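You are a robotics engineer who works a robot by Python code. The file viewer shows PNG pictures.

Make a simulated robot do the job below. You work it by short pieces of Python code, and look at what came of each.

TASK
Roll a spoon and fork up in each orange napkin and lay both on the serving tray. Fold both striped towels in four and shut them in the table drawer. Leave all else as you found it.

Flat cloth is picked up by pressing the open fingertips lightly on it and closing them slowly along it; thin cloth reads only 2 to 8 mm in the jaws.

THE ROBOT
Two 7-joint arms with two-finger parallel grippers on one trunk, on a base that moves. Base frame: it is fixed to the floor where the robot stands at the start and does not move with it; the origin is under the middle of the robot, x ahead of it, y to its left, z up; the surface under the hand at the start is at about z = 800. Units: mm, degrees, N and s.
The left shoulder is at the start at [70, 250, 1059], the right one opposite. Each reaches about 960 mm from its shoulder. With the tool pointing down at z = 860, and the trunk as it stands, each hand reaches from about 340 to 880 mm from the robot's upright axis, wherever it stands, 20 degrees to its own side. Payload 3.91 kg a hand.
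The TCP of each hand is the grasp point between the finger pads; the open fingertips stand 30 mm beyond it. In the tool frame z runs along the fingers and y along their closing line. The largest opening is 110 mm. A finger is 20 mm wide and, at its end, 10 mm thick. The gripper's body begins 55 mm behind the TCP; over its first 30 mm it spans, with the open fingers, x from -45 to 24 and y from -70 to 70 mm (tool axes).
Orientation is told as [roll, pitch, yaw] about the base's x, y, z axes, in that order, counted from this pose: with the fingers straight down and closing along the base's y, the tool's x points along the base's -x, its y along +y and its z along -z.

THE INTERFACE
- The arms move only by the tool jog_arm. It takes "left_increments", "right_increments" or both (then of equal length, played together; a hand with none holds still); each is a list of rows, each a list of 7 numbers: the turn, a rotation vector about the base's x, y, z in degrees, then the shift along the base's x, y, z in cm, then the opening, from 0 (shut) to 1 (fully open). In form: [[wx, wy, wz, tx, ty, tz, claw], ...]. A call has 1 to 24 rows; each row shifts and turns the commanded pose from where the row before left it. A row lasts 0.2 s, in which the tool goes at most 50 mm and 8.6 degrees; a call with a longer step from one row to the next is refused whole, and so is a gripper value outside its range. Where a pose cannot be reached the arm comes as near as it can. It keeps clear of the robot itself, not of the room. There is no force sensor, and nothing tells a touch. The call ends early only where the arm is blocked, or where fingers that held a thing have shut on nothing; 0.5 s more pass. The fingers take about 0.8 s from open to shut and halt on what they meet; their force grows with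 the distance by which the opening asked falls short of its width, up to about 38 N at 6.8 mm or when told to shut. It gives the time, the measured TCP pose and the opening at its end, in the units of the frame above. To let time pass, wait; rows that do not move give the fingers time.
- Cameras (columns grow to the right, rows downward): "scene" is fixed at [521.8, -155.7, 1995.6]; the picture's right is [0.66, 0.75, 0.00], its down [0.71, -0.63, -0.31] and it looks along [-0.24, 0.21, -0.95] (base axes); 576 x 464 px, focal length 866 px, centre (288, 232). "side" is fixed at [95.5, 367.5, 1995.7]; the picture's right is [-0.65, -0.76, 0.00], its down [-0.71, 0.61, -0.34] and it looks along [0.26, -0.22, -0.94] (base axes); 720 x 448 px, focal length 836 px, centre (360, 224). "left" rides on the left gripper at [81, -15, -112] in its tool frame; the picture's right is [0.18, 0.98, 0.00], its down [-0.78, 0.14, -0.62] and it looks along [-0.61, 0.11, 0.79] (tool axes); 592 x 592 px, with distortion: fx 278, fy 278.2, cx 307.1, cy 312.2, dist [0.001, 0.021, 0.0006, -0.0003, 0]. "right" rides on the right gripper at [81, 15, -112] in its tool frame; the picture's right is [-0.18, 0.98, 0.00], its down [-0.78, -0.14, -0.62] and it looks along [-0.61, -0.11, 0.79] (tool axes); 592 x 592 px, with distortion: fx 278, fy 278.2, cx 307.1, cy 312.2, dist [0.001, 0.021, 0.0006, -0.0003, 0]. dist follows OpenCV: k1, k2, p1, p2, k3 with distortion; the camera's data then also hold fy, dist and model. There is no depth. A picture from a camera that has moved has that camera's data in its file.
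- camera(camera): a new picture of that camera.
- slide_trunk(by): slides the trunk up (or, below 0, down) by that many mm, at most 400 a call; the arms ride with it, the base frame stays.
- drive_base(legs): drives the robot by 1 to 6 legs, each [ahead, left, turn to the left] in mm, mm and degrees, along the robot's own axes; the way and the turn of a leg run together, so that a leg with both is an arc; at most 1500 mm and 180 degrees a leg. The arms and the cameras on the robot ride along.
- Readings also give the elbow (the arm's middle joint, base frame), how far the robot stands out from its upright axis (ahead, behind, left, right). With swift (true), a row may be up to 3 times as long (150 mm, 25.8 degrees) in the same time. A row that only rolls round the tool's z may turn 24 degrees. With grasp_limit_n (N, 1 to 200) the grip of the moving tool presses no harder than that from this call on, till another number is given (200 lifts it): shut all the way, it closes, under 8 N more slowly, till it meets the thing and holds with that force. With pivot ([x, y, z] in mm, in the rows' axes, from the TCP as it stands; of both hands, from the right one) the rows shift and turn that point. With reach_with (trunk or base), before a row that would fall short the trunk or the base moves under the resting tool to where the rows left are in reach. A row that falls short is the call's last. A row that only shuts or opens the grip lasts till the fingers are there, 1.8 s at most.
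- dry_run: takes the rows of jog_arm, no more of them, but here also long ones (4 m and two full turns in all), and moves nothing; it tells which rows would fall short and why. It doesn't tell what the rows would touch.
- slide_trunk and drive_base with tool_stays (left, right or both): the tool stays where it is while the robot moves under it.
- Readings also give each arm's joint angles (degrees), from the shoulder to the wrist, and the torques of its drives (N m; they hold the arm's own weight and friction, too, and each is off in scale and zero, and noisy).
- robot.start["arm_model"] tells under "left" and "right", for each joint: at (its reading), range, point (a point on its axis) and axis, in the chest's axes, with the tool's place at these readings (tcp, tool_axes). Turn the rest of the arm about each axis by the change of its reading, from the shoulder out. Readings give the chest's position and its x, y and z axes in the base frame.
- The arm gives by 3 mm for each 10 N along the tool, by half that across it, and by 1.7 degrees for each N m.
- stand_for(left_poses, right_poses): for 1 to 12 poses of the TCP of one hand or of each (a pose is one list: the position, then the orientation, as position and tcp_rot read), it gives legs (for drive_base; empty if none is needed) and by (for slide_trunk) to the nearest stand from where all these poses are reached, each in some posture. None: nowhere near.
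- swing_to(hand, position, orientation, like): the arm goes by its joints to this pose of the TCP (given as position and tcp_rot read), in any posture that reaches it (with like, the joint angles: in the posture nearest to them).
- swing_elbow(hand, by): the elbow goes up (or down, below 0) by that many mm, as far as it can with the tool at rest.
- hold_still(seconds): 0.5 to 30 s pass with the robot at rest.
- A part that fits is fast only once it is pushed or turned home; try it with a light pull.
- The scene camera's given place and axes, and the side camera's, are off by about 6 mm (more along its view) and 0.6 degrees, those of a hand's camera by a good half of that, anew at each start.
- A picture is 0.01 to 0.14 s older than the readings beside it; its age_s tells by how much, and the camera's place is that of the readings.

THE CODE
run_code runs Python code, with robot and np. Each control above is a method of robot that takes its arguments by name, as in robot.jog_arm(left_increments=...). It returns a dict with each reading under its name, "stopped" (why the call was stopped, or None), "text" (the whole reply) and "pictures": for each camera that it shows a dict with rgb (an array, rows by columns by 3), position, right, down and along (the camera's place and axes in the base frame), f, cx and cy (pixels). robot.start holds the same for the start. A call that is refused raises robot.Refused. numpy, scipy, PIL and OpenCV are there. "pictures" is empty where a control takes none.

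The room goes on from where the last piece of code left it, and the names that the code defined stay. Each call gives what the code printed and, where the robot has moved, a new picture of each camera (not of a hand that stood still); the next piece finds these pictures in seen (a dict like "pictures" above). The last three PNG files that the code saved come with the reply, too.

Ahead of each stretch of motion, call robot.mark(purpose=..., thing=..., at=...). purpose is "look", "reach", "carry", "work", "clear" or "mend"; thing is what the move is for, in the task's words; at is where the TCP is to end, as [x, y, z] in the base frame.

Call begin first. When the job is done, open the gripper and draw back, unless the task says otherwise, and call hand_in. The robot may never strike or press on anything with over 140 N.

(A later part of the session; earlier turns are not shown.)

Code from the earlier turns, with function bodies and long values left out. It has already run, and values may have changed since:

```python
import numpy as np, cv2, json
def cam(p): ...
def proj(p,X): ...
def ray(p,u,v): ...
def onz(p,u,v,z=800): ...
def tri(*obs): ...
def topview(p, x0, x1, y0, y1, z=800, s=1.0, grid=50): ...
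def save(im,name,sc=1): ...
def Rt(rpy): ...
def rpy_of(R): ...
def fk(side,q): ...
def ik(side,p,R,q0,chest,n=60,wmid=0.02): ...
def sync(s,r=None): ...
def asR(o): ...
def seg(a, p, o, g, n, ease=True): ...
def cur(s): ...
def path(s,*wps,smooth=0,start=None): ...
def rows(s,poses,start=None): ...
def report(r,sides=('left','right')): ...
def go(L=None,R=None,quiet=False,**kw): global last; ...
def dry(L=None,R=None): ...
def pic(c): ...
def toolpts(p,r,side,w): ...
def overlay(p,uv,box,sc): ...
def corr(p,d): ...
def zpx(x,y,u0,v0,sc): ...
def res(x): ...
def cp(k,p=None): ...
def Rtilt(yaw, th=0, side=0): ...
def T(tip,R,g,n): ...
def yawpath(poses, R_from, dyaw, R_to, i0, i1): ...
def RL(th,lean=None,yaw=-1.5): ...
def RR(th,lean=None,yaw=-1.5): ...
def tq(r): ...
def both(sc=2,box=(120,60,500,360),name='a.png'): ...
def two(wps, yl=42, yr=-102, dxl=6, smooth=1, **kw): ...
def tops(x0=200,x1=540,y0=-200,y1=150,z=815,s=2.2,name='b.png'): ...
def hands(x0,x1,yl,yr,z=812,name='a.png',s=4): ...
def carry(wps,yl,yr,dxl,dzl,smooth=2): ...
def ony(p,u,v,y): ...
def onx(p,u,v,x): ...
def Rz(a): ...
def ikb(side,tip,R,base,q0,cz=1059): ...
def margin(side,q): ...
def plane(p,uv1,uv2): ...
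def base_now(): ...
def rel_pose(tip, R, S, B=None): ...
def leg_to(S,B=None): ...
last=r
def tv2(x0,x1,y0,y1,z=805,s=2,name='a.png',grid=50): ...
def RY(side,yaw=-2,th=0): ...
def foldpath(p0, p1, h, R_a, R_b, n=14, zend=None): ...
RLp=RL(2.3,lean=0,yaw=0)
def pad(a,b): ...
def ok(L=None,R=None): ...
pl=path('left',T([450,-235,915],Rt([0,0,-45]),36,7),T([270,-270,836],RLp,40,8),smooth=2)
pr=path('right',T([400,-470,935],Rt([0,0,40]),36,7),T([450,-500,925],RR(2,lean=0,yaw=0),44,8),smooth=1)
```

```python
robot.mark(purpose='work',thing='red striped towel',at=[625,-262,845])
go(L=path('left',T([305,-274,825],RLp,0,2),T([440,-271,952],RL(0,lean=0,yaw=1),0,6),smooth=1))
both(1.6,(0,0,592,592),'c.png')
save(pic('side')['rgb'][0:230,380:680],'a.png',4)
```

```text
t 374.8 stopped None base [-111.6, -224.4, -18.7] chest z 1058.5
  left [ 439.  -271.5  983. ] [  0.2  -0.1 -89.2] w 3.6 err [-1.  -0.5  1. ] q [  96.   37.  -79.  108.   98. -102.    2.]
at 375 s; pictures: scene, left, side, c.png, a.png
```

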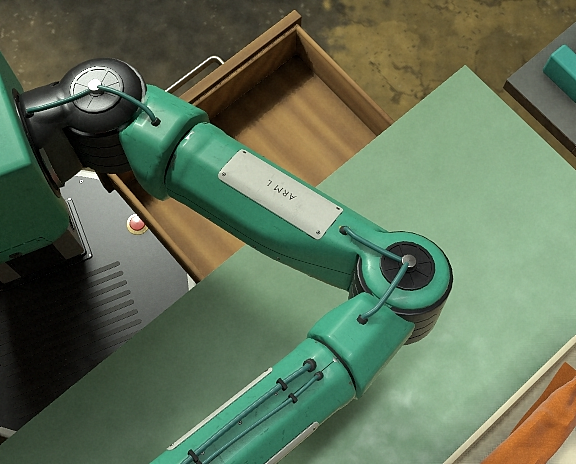

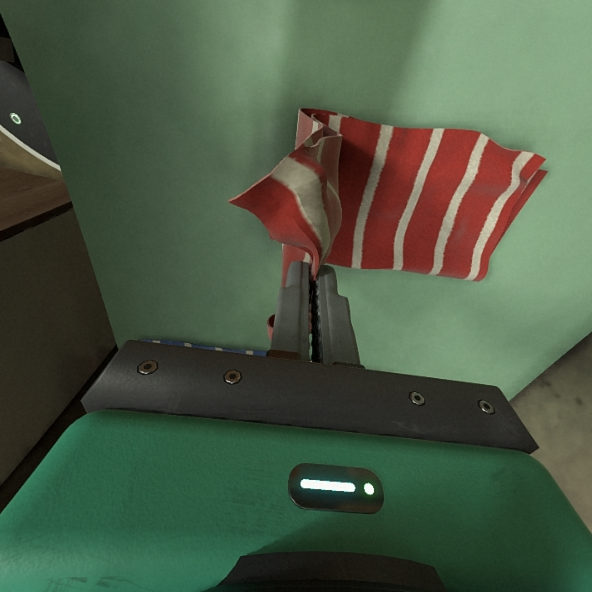

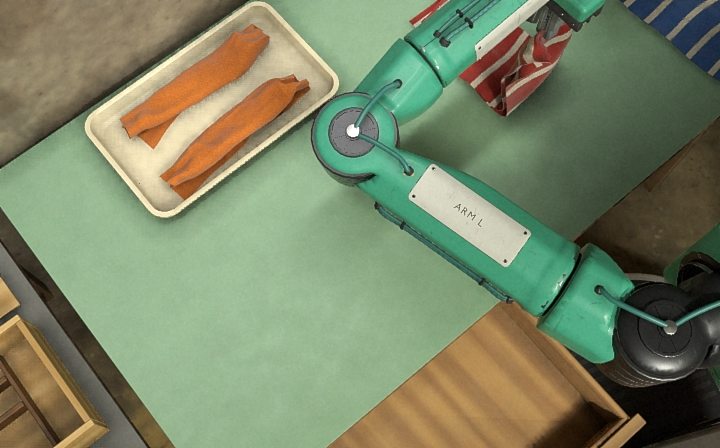

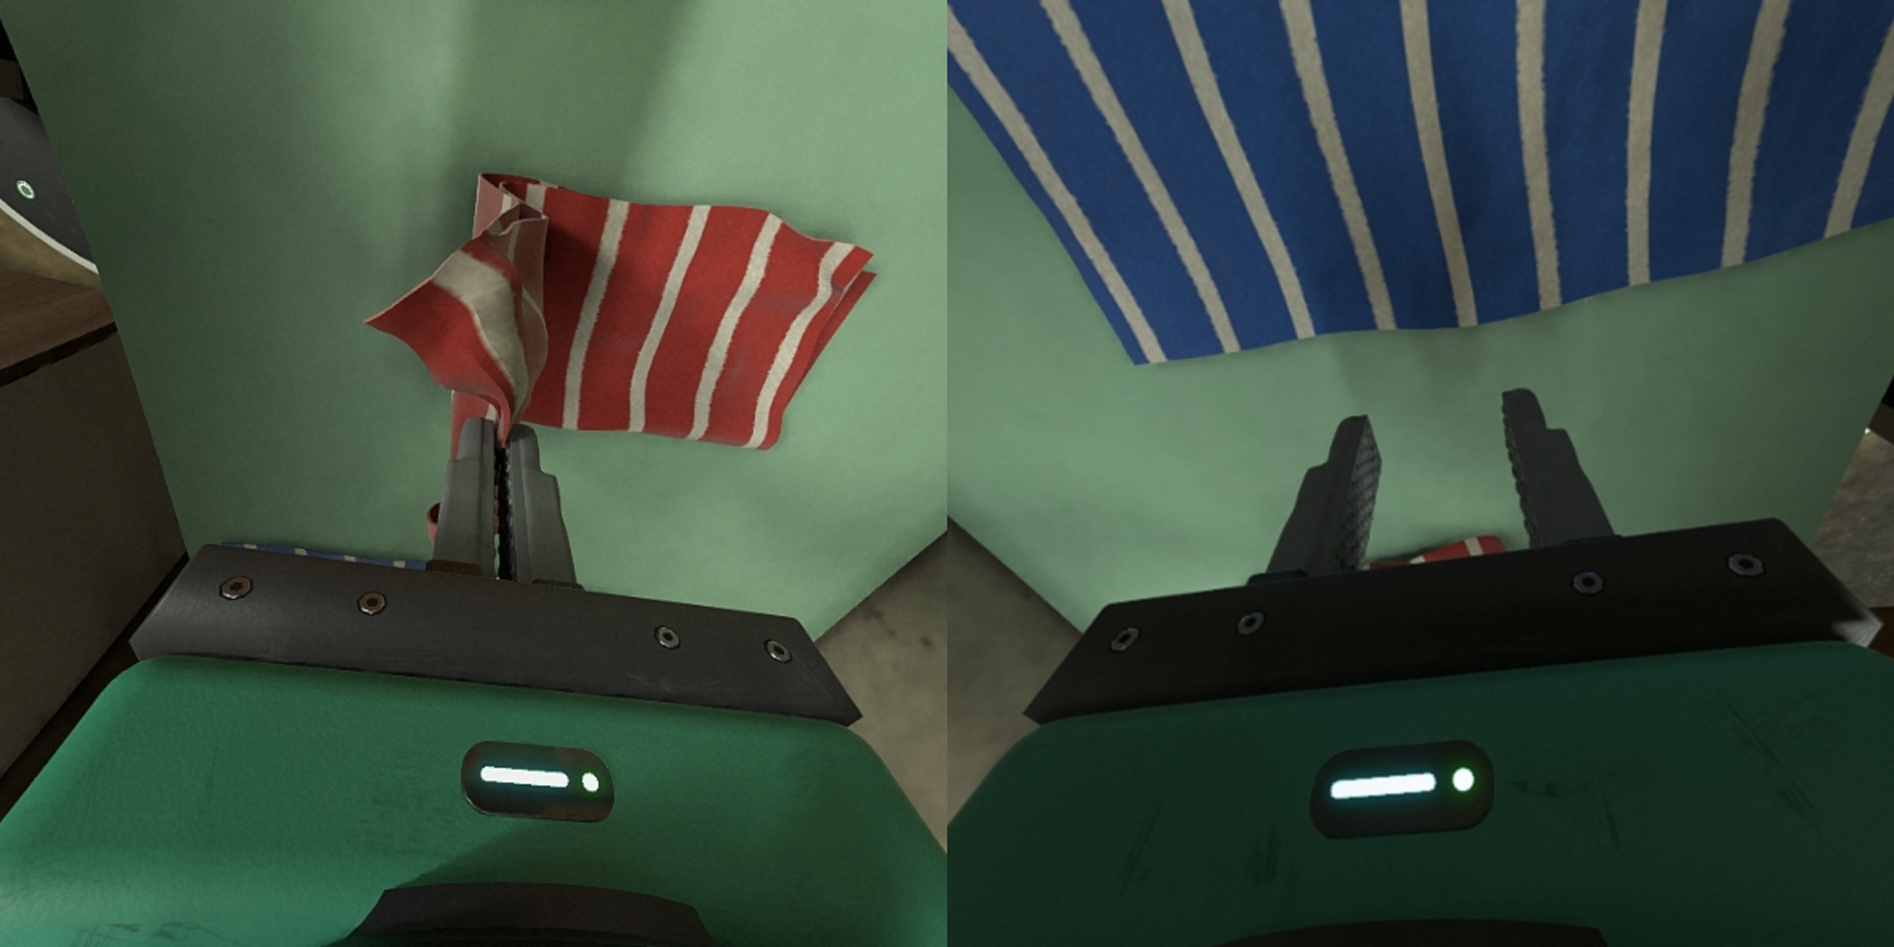

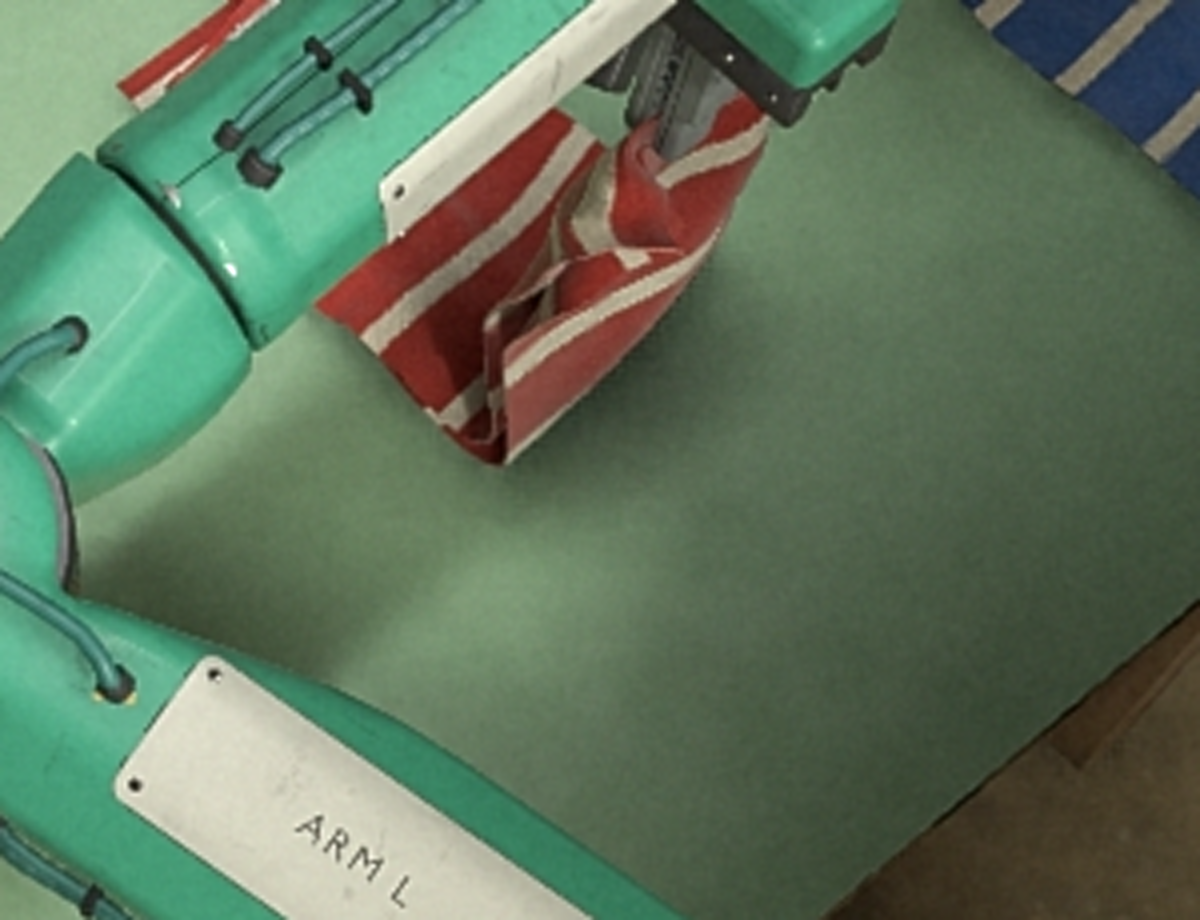

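```python
go(L=path('left',T([480,-269,940],RL(-5,lean=0,yaw=1),0,2),T([545,-267,880],RL(-17,lean=0,yaw=1),0,3),T([603,-264,826],RL(-28,lean=0,yaw=1),0,4),smooth=1))
save(pic('left')['rgb'][40:400,0:520],'a.png',2.5)
save(np.hstack([topview(cp('left'),400,700,-380,-140,z=810,s=3,grid=20),topview(cp('side'),400,700,-380,-140,z=810,s=3,grid=20)]),'b.png')
```

```text
t 377.6 stopped None base [-111.6, -224.4, -18.7] chest z 1058.8
  left [ 615.9 -263.8  852.2] [-28.2  -0.1 -89. ] w 3.6 err [-1.2 -0.  -0.3] q [  84.   23.  -82.   52.  104. -109.  -38.]
at 378 s; pictures: scene, left, side, a.png, b.png
```

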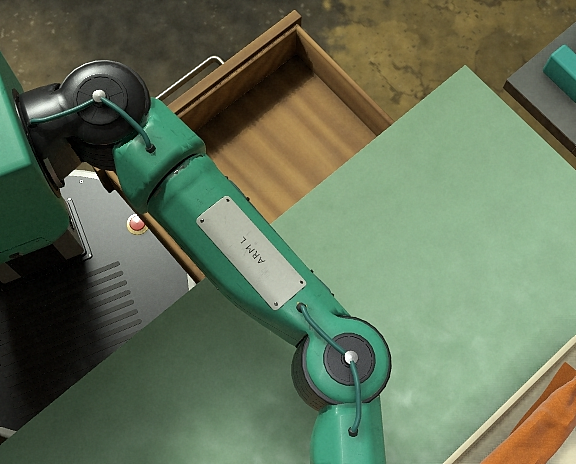

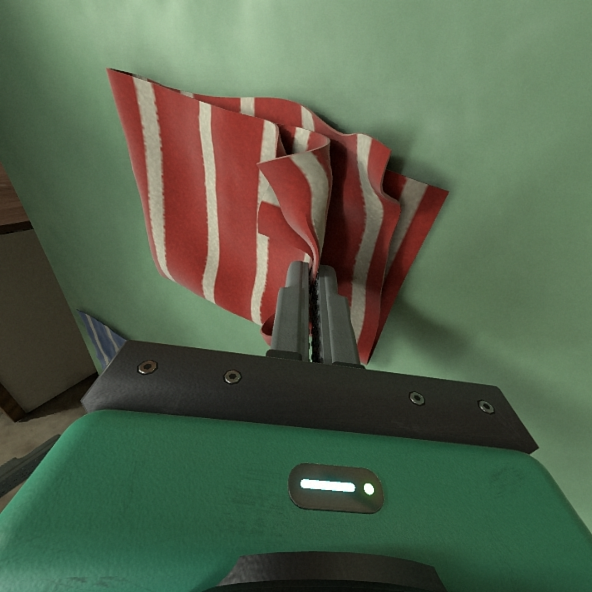

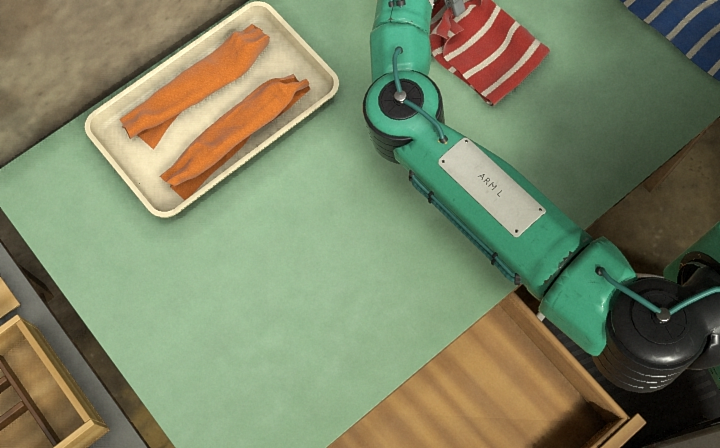

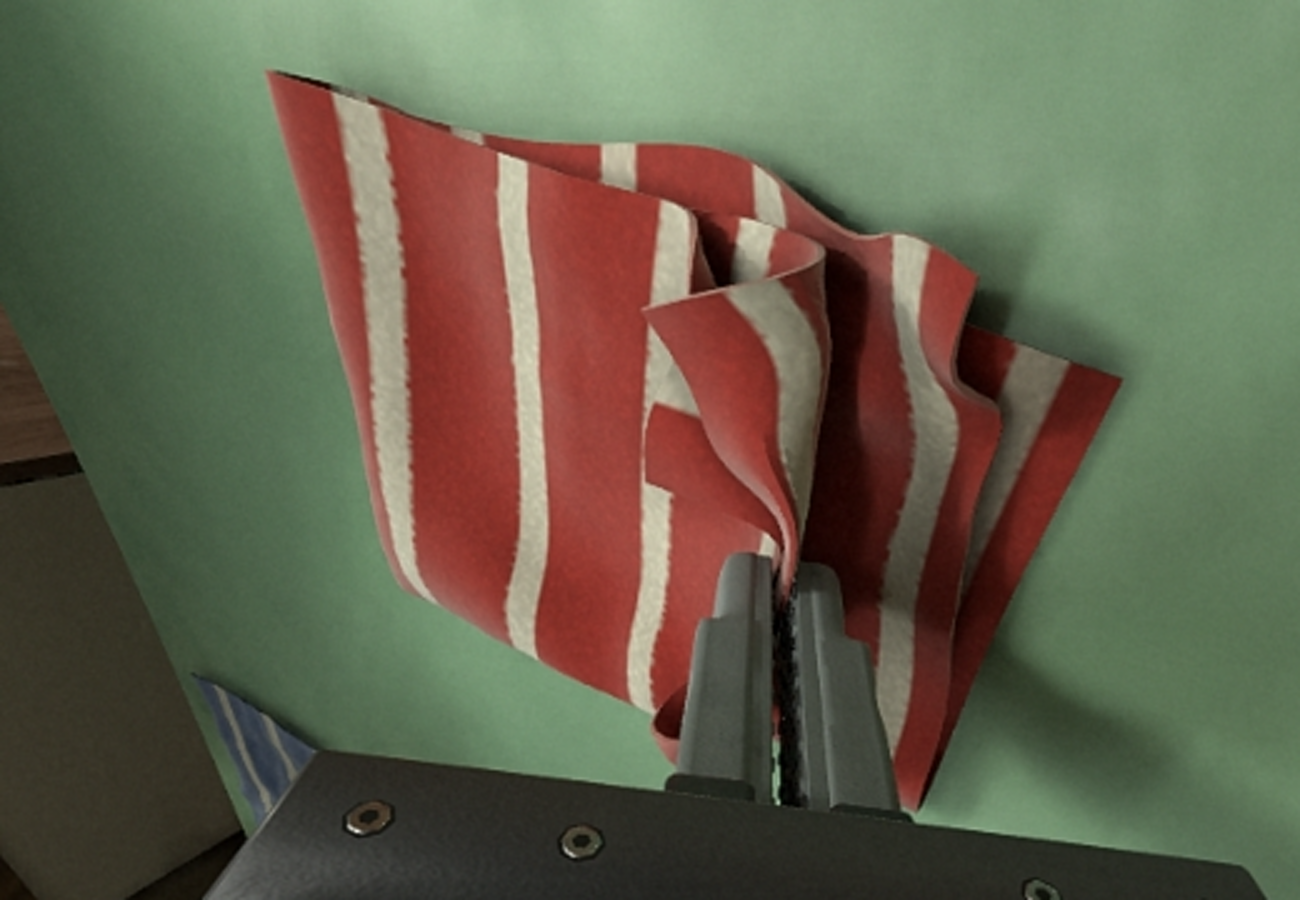

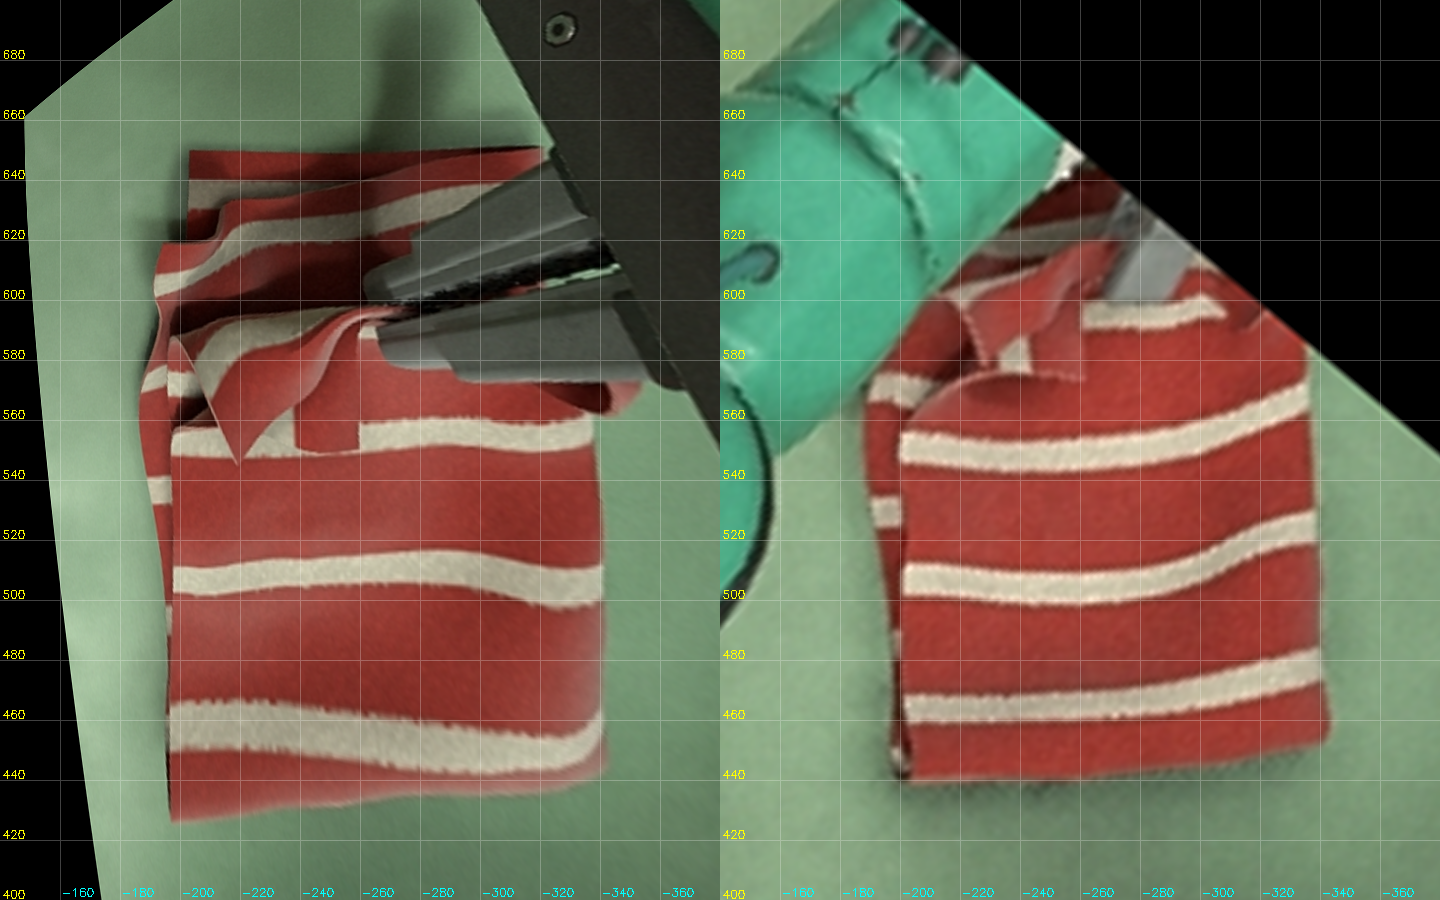

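```python
Rb=RL(-28,lean=0,yaw=1)
go(L=path('left',T([619,-263,821],Rb,0,2),T([617,-263,821],Rb,18,2),T([650,-260,828],Rb,20,3),T([655,-250,865],RL(-15,lean=0,yaw=1),20,3),T([610,-225,895],RL(-3,lean=0,yaw=1),20,3)))
save(pic('left')['rgb'][40:400,0:560],'a.png',2.5)
save(np.hstack([topview(cp('left'),400,700,-380,-140,z=810,s=3,grid=20),topview(cp('side'),400,700,-380,-140,z=810,s=3,grid=20)]),'b.png')
```

```text
t 380.9 stopped None base [-111.6, -224.5, -18.7] chest z 1058.1
  left [ 609.7 -225.4  924.5] [ -3.   -0.2 -89.1] w 18.3 err [-1.9 -0.4 -0.5] q [ 92.  37. -84.  80.  93. -98. -27.]
at 381 s; pictures: scene, left, side, a.png, b.png
```

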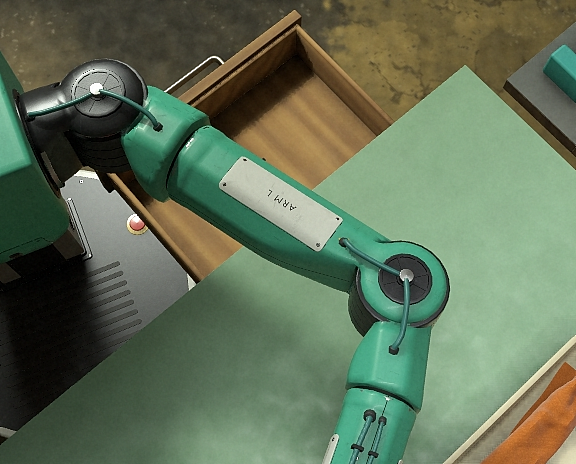

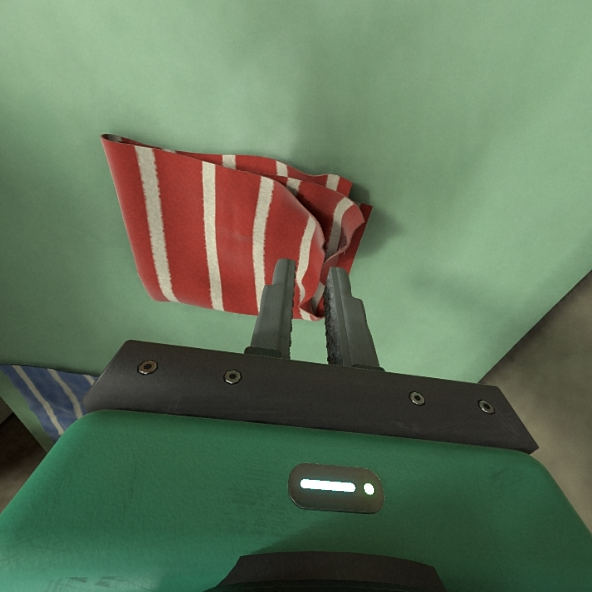

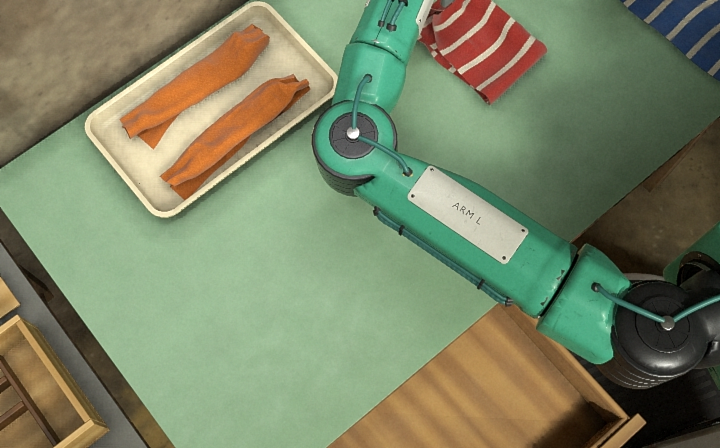

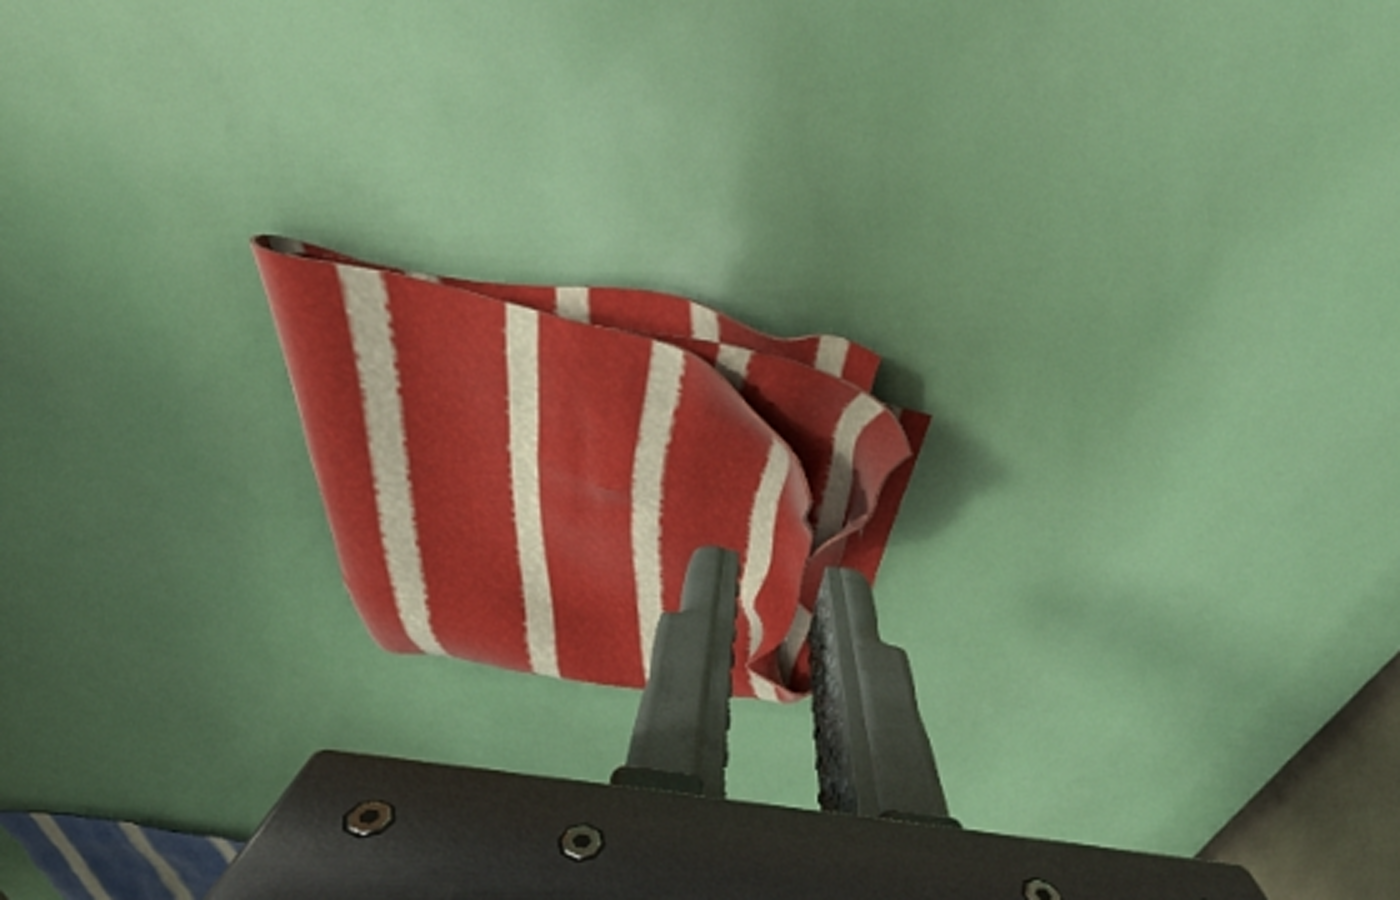

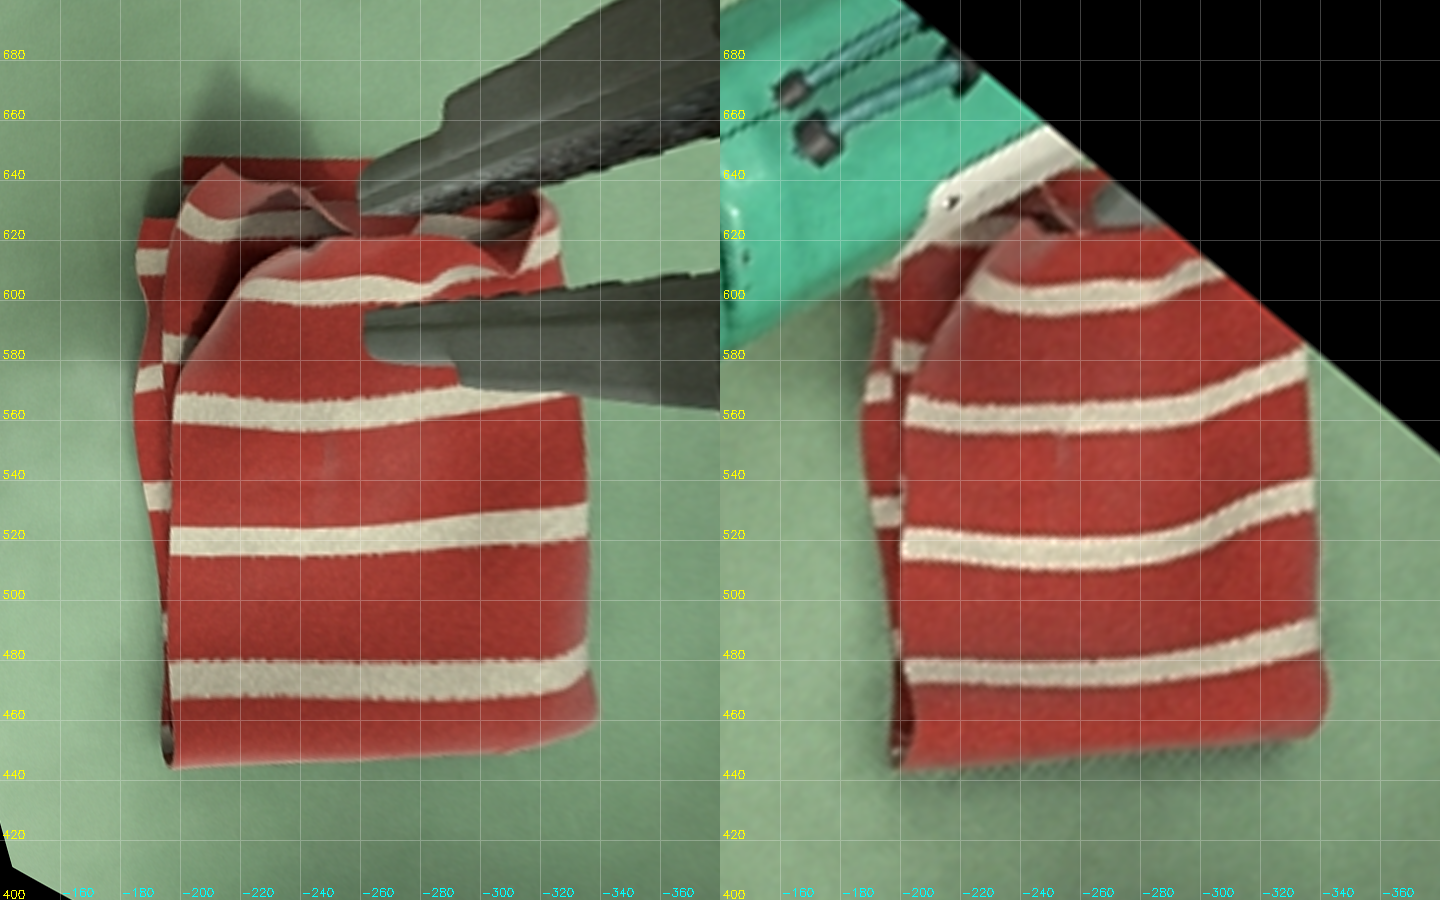

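```python
for h in (35,45,55):
    q0=np.array(last['right_joint angles']);s_=''
    for tip in ([178,255,880],[25,255,695],[178,80,880],[25,80,695]):
        q,ep,er=ikb('right',tip,RR(2,lean=0,yaw=0),(-112,-225,h),q0);s_+=' | e%.0f m%.0f %s'%(ep+5*er,margin('right',q),q.round())
    print(h,s_)
robot.mark(purpose='reach',thing='folded red towel',at=[467,-266,870])
RRp=RR(4,lean=0,yaw=3)
pl=path('left',T([540,-60,975],RL(0),20,5),T([385,105,1000],RL(0),20,7),smooth=2)
pr=[cur('right')]*3+path('right',T([466,-310,890],RRp,48,6),T([467,-268,850],RRp,48,3),smooth=1)
if ok(pl,pr):
    go(L=pl,R=pr)
    save(np.hstack([topview(cp('right'),400,700,-380,-140,z=812,s=3,grid=20),topview(cp('side'),400,700,-380,-140,z=812,s=3,grid=20)]),'b.png')
```

```text
35  | e0 m9 [ 98. -14. -94.  71.  98. -88.  29.] | e85 m1 [ 69. -22. -94.  67.  70. -89.  41.] | e0 m29 [104.   6. -96. 109. 100. -83.  47.] | e0 m11 [  77.  -12. -104.  106.   74.  -85.   65.]
45  | e0 m22 [ 99.  -1. -96.  81.  99. -87.  37.] | e0 m7 [ 76. -16. -98.  76.  76. -84.  49.] | e0 m27 [104.  17. -97. 117. 100. -83.  53.] | e0 m19 [  79.   -4. -105.  112.   74.  -83.   73.]
55  | e0 m29 [100.  12. -97.  91.  99. -86.  43.] | e0 m18 [  78.   -5. -100.   85.   78.  -82.   57.] | e0 m19 [105.  28. -98. 125.  99. -84.  60.] | e0 m26 [  80.    5. -106.  118.   73.  -82.   81.]
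every row is in reach
t 384.3 stopped None base [-111.6, -224.4, -18.7] chest z 1058.2
  left [ 383.6  106.9 1030.4] [ -0.3  -2.1 -91.3] w 18.3 err [-1.4  0.9  0.4] q [ 101.   93.  -72.  124.  108. -113.  -38.]
  right [ 463.9 -267.7  880.3] [-4.   0.  92.8] w 46.8 err [-1.   0.4  0.4] q [ 96.  -1. -96.  82.  93. -83. -30.]
at 384 s; pictures: scene, right, left, side, b.png
```

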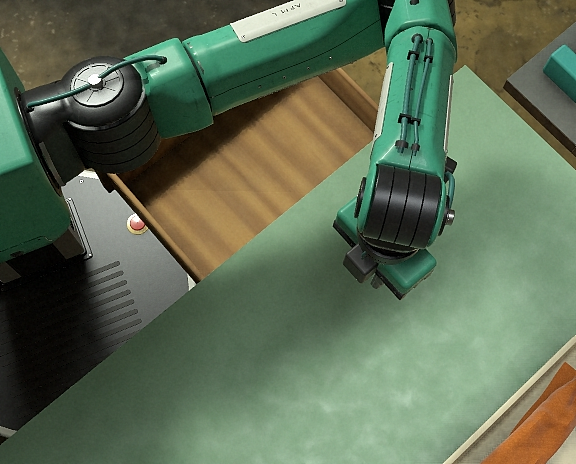

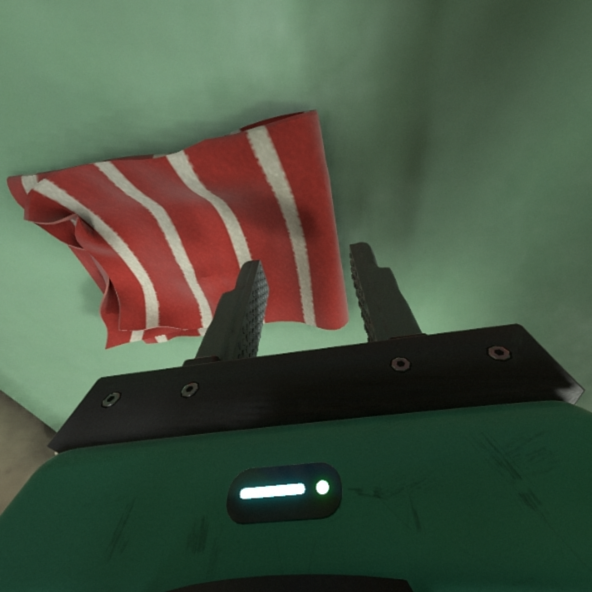

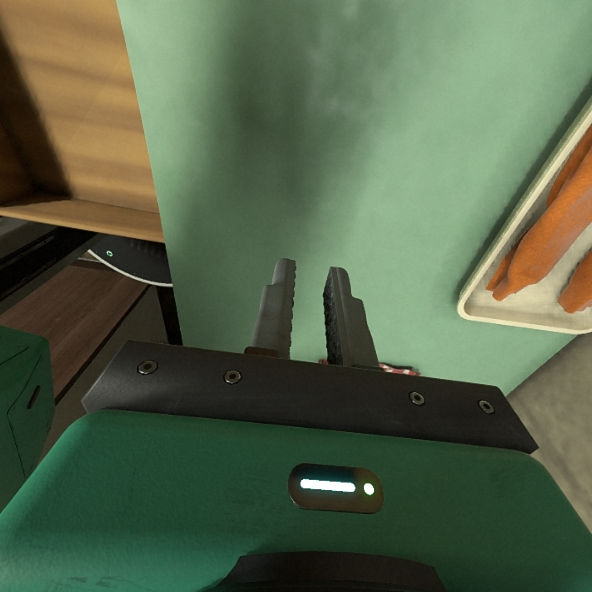

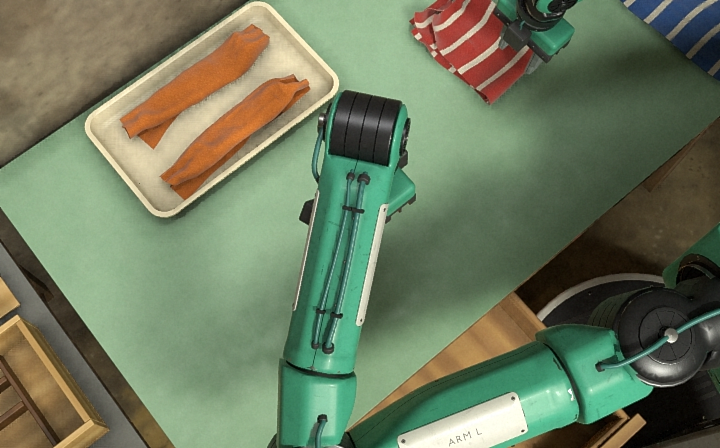

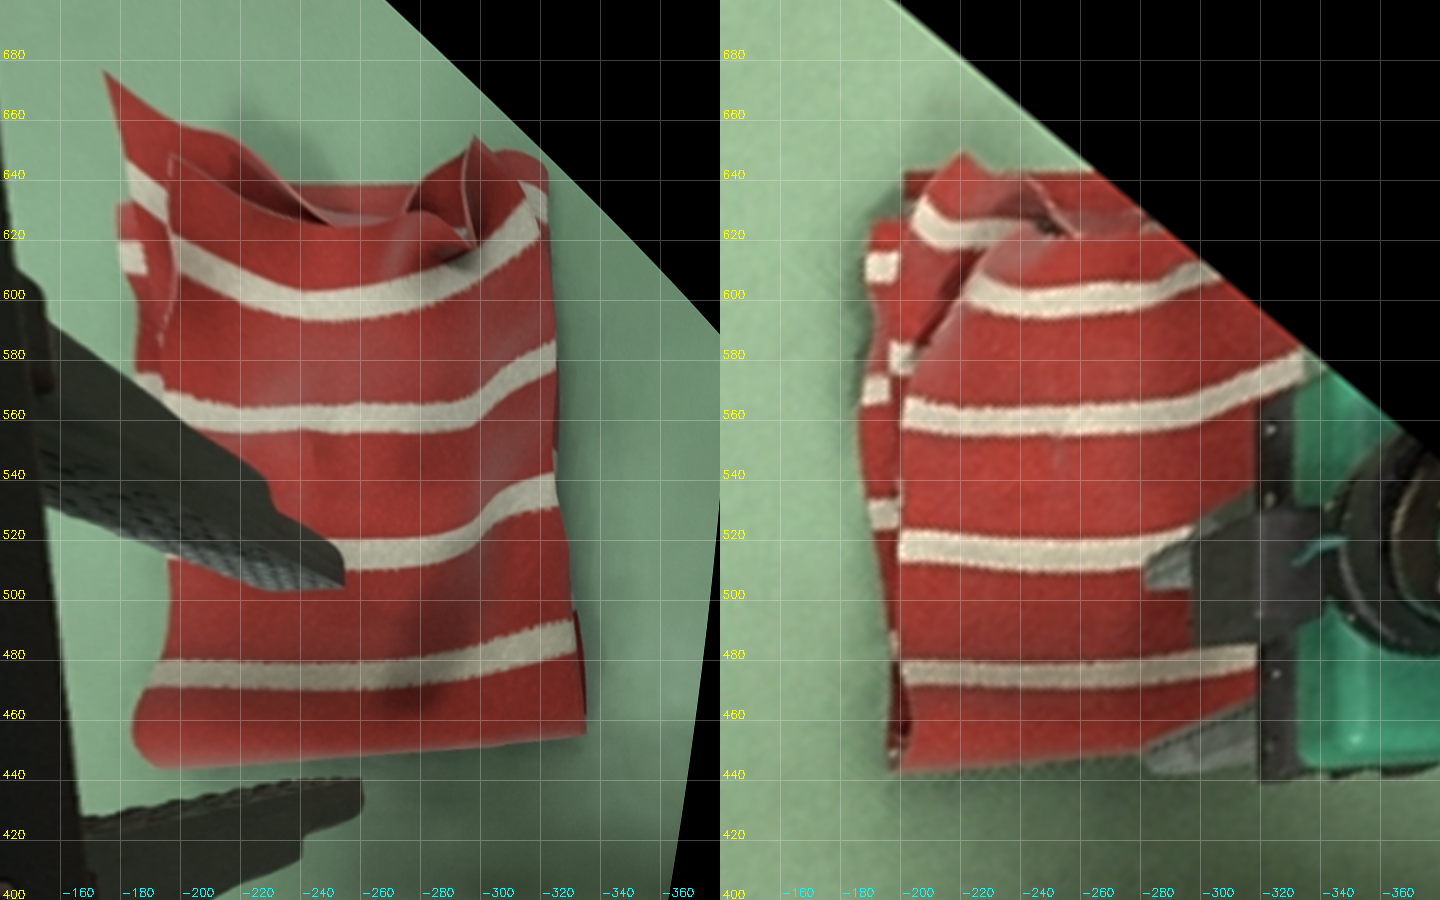

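```python
RRp=RR(3.5,lean=0,yaw=4)
go(R=path('right',T([469,-265,826],RRp,48,2),T([469,-265,801],RRp,48,3),T([488,-263.7,800],RRp,0,10)))
save(pic('right')['rgb'][80:400,60:480],'a.png',3)
```

```text
t 387.6 stopped None base [-111.6, -224.4, -18.7] chest z 1058.2
  right [ 484.2 -263.3  835.9] [-3.9 -0.2 94.1] w 10.8 err [-2.   0.5  6. ] q [ 92.  -3. -97.  76.  90. -81. -34.]
at 388 s; pictures: scene, right, side, a.png
```

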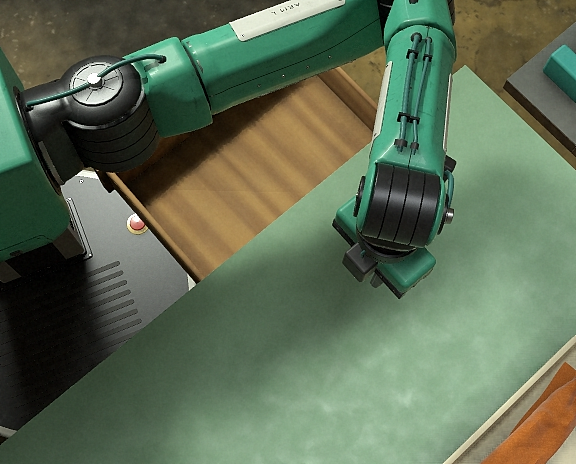

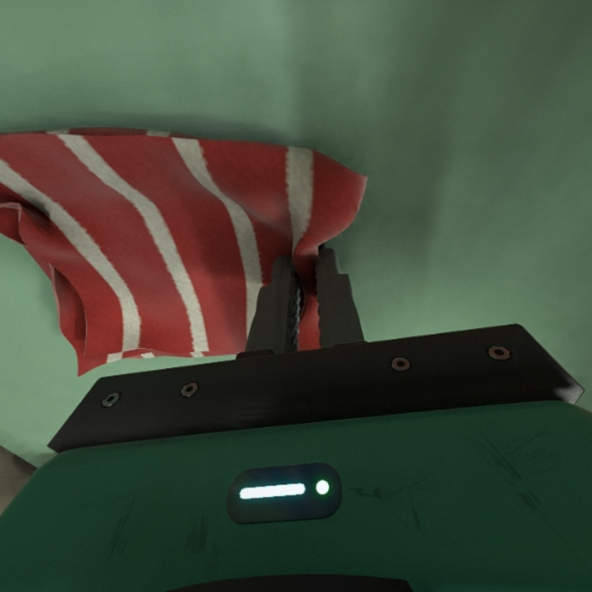

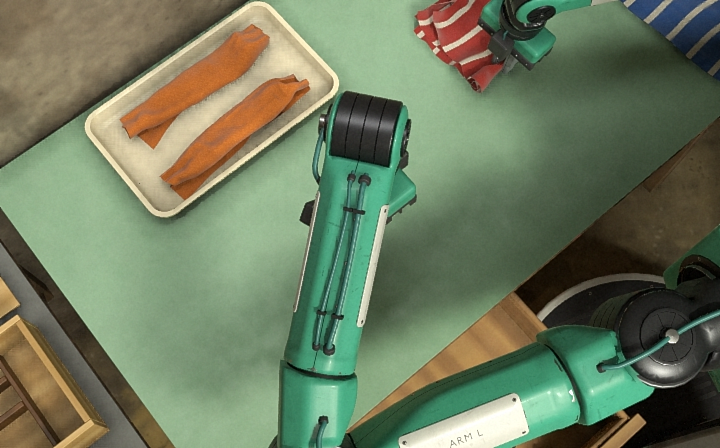

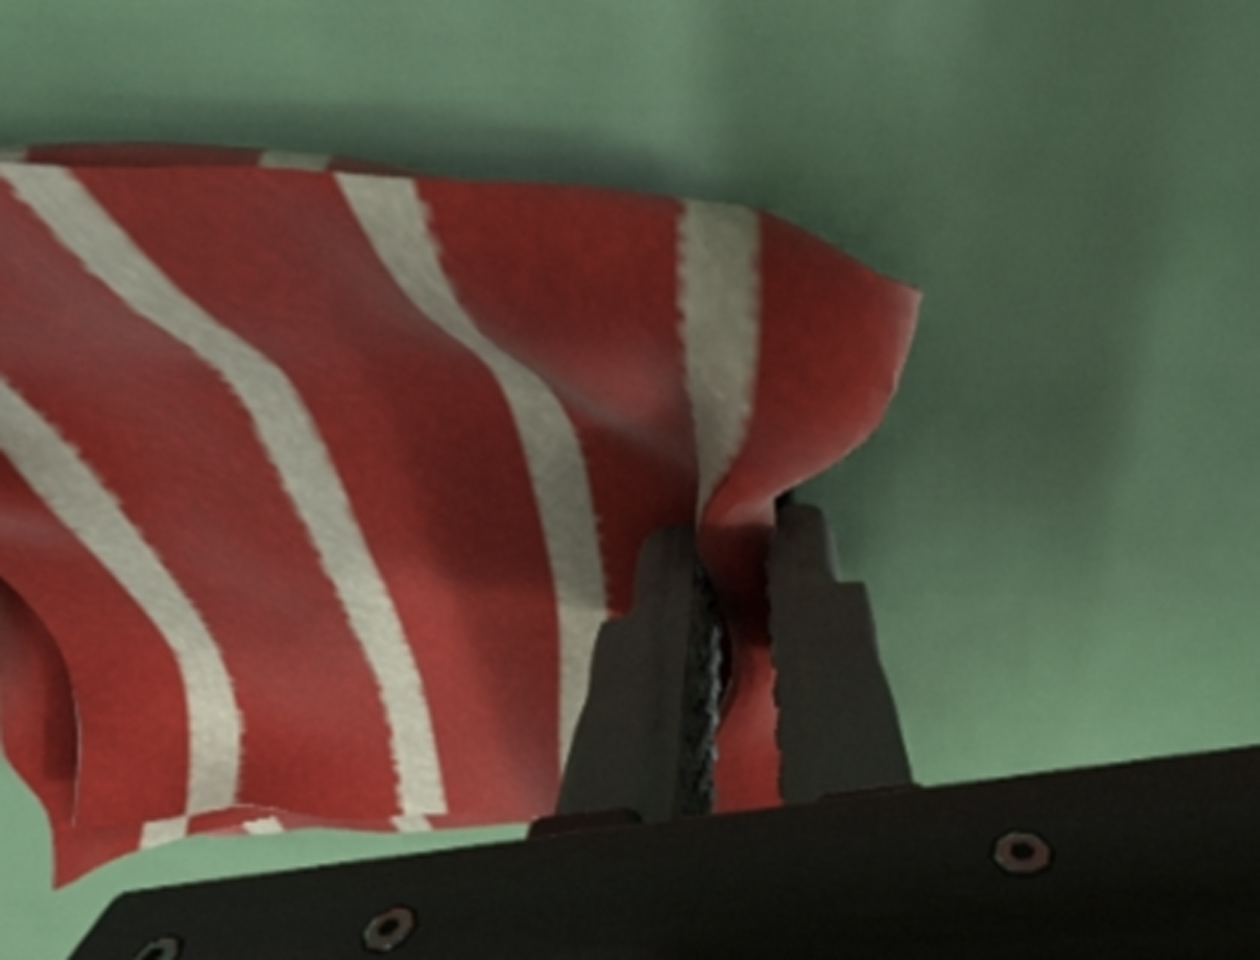

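```python
robot.mark(purpose='carry',thing='folded red towel',at=[170,255,1035])
S3=(base_now()[0],base_now()[1],52)
RD=RR(0,lean=0,yaw=0)
t3,R3=rel_pose([168,255,1003],RD,S3)
pr=path('right',T([497,-264,835],RRp,0,2),T([560,-270,945],RR(0,lean=0,yaw=-8),0,4),T([545,-290,1003],RR(0,lean=0,yaw=-30),0,4),T(t3,R3,0,7),smooth=2)
if ok(R=pr):
    go(R=pr)
    save(pic('side')['rgb'][0:230,380:720],'a.png',3)
    if last['right_gripper_width']>5:
        r=robot.drive_base(legs=[leg_to(S3)]);last=r;sync('left');sync('right');report(r)
        save(pic('scene')['rgb'][0:330,60:480],'b.png',3)
```

```text
every row is in reach
t 391.4 stopped None base [-111.6, -224.4, -18.7] chest z 1058.2
  right [ 432.3 -330.1 1033. ] [ 0.2  0.  19.1] w 3.9 err [-1.  -0.3  0. ] q [109.   8. -90.  85. 109. -94.  40.]
at 392 s; pictures: scene, right, side, a.png
```

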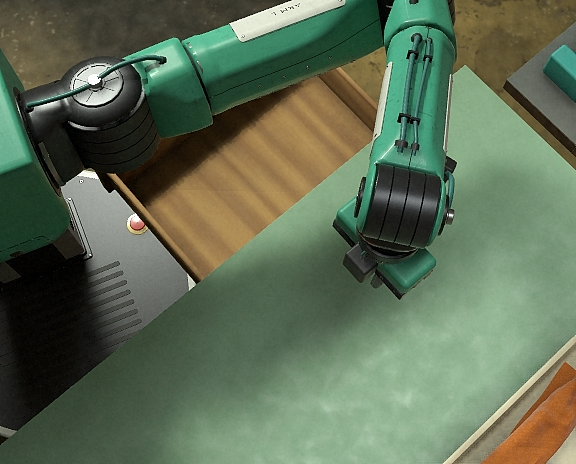

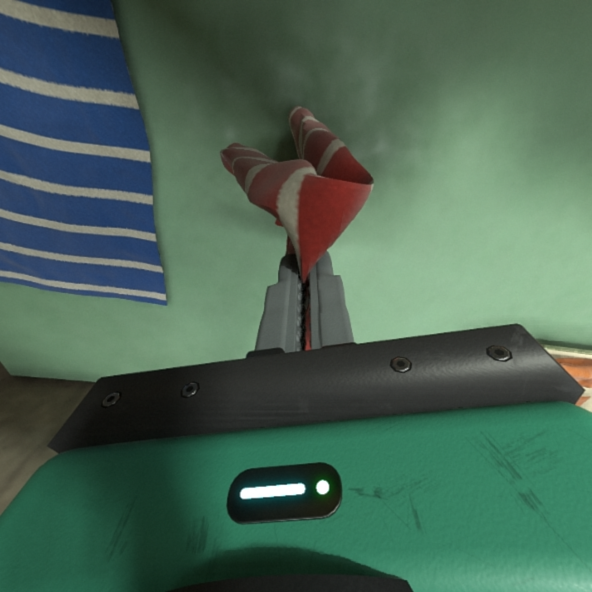

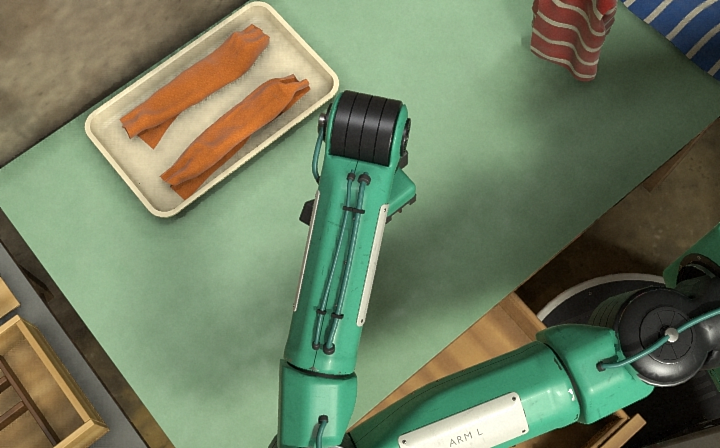

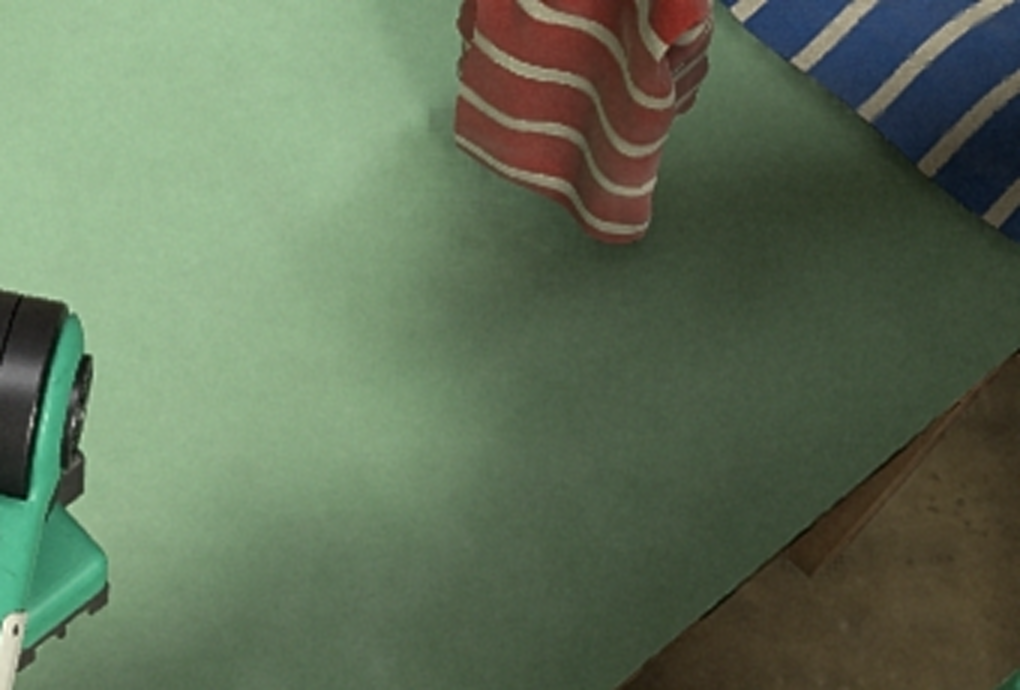

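```python
c=cp('right');b=cp('side')
print('long half',tri((c,298,108),(b,588,81)),'short half',tri((c,223,152),(b,611,36)),'spine corner',tri((c,373,183),(b,601,16)))
save(pic('right')['rgb'][80:330,190:410],'a.png',4.5)
save(pic('side')['rgb'][0:100,510:650],'b.png',8)
```

```text
long half (array([ 370.61651176, -345.82892166,  815.28790727]), [0.4, 0.4]) short half (array([ 403.66864144, -409.18437417,  851.71634392]), [7.6, 7.6]) spine corner (array([ 382.79854685, -309.82000463, 1017.07570039]), [0.8, 0.8])
at 393 s; pictures: a.png, b.png
```

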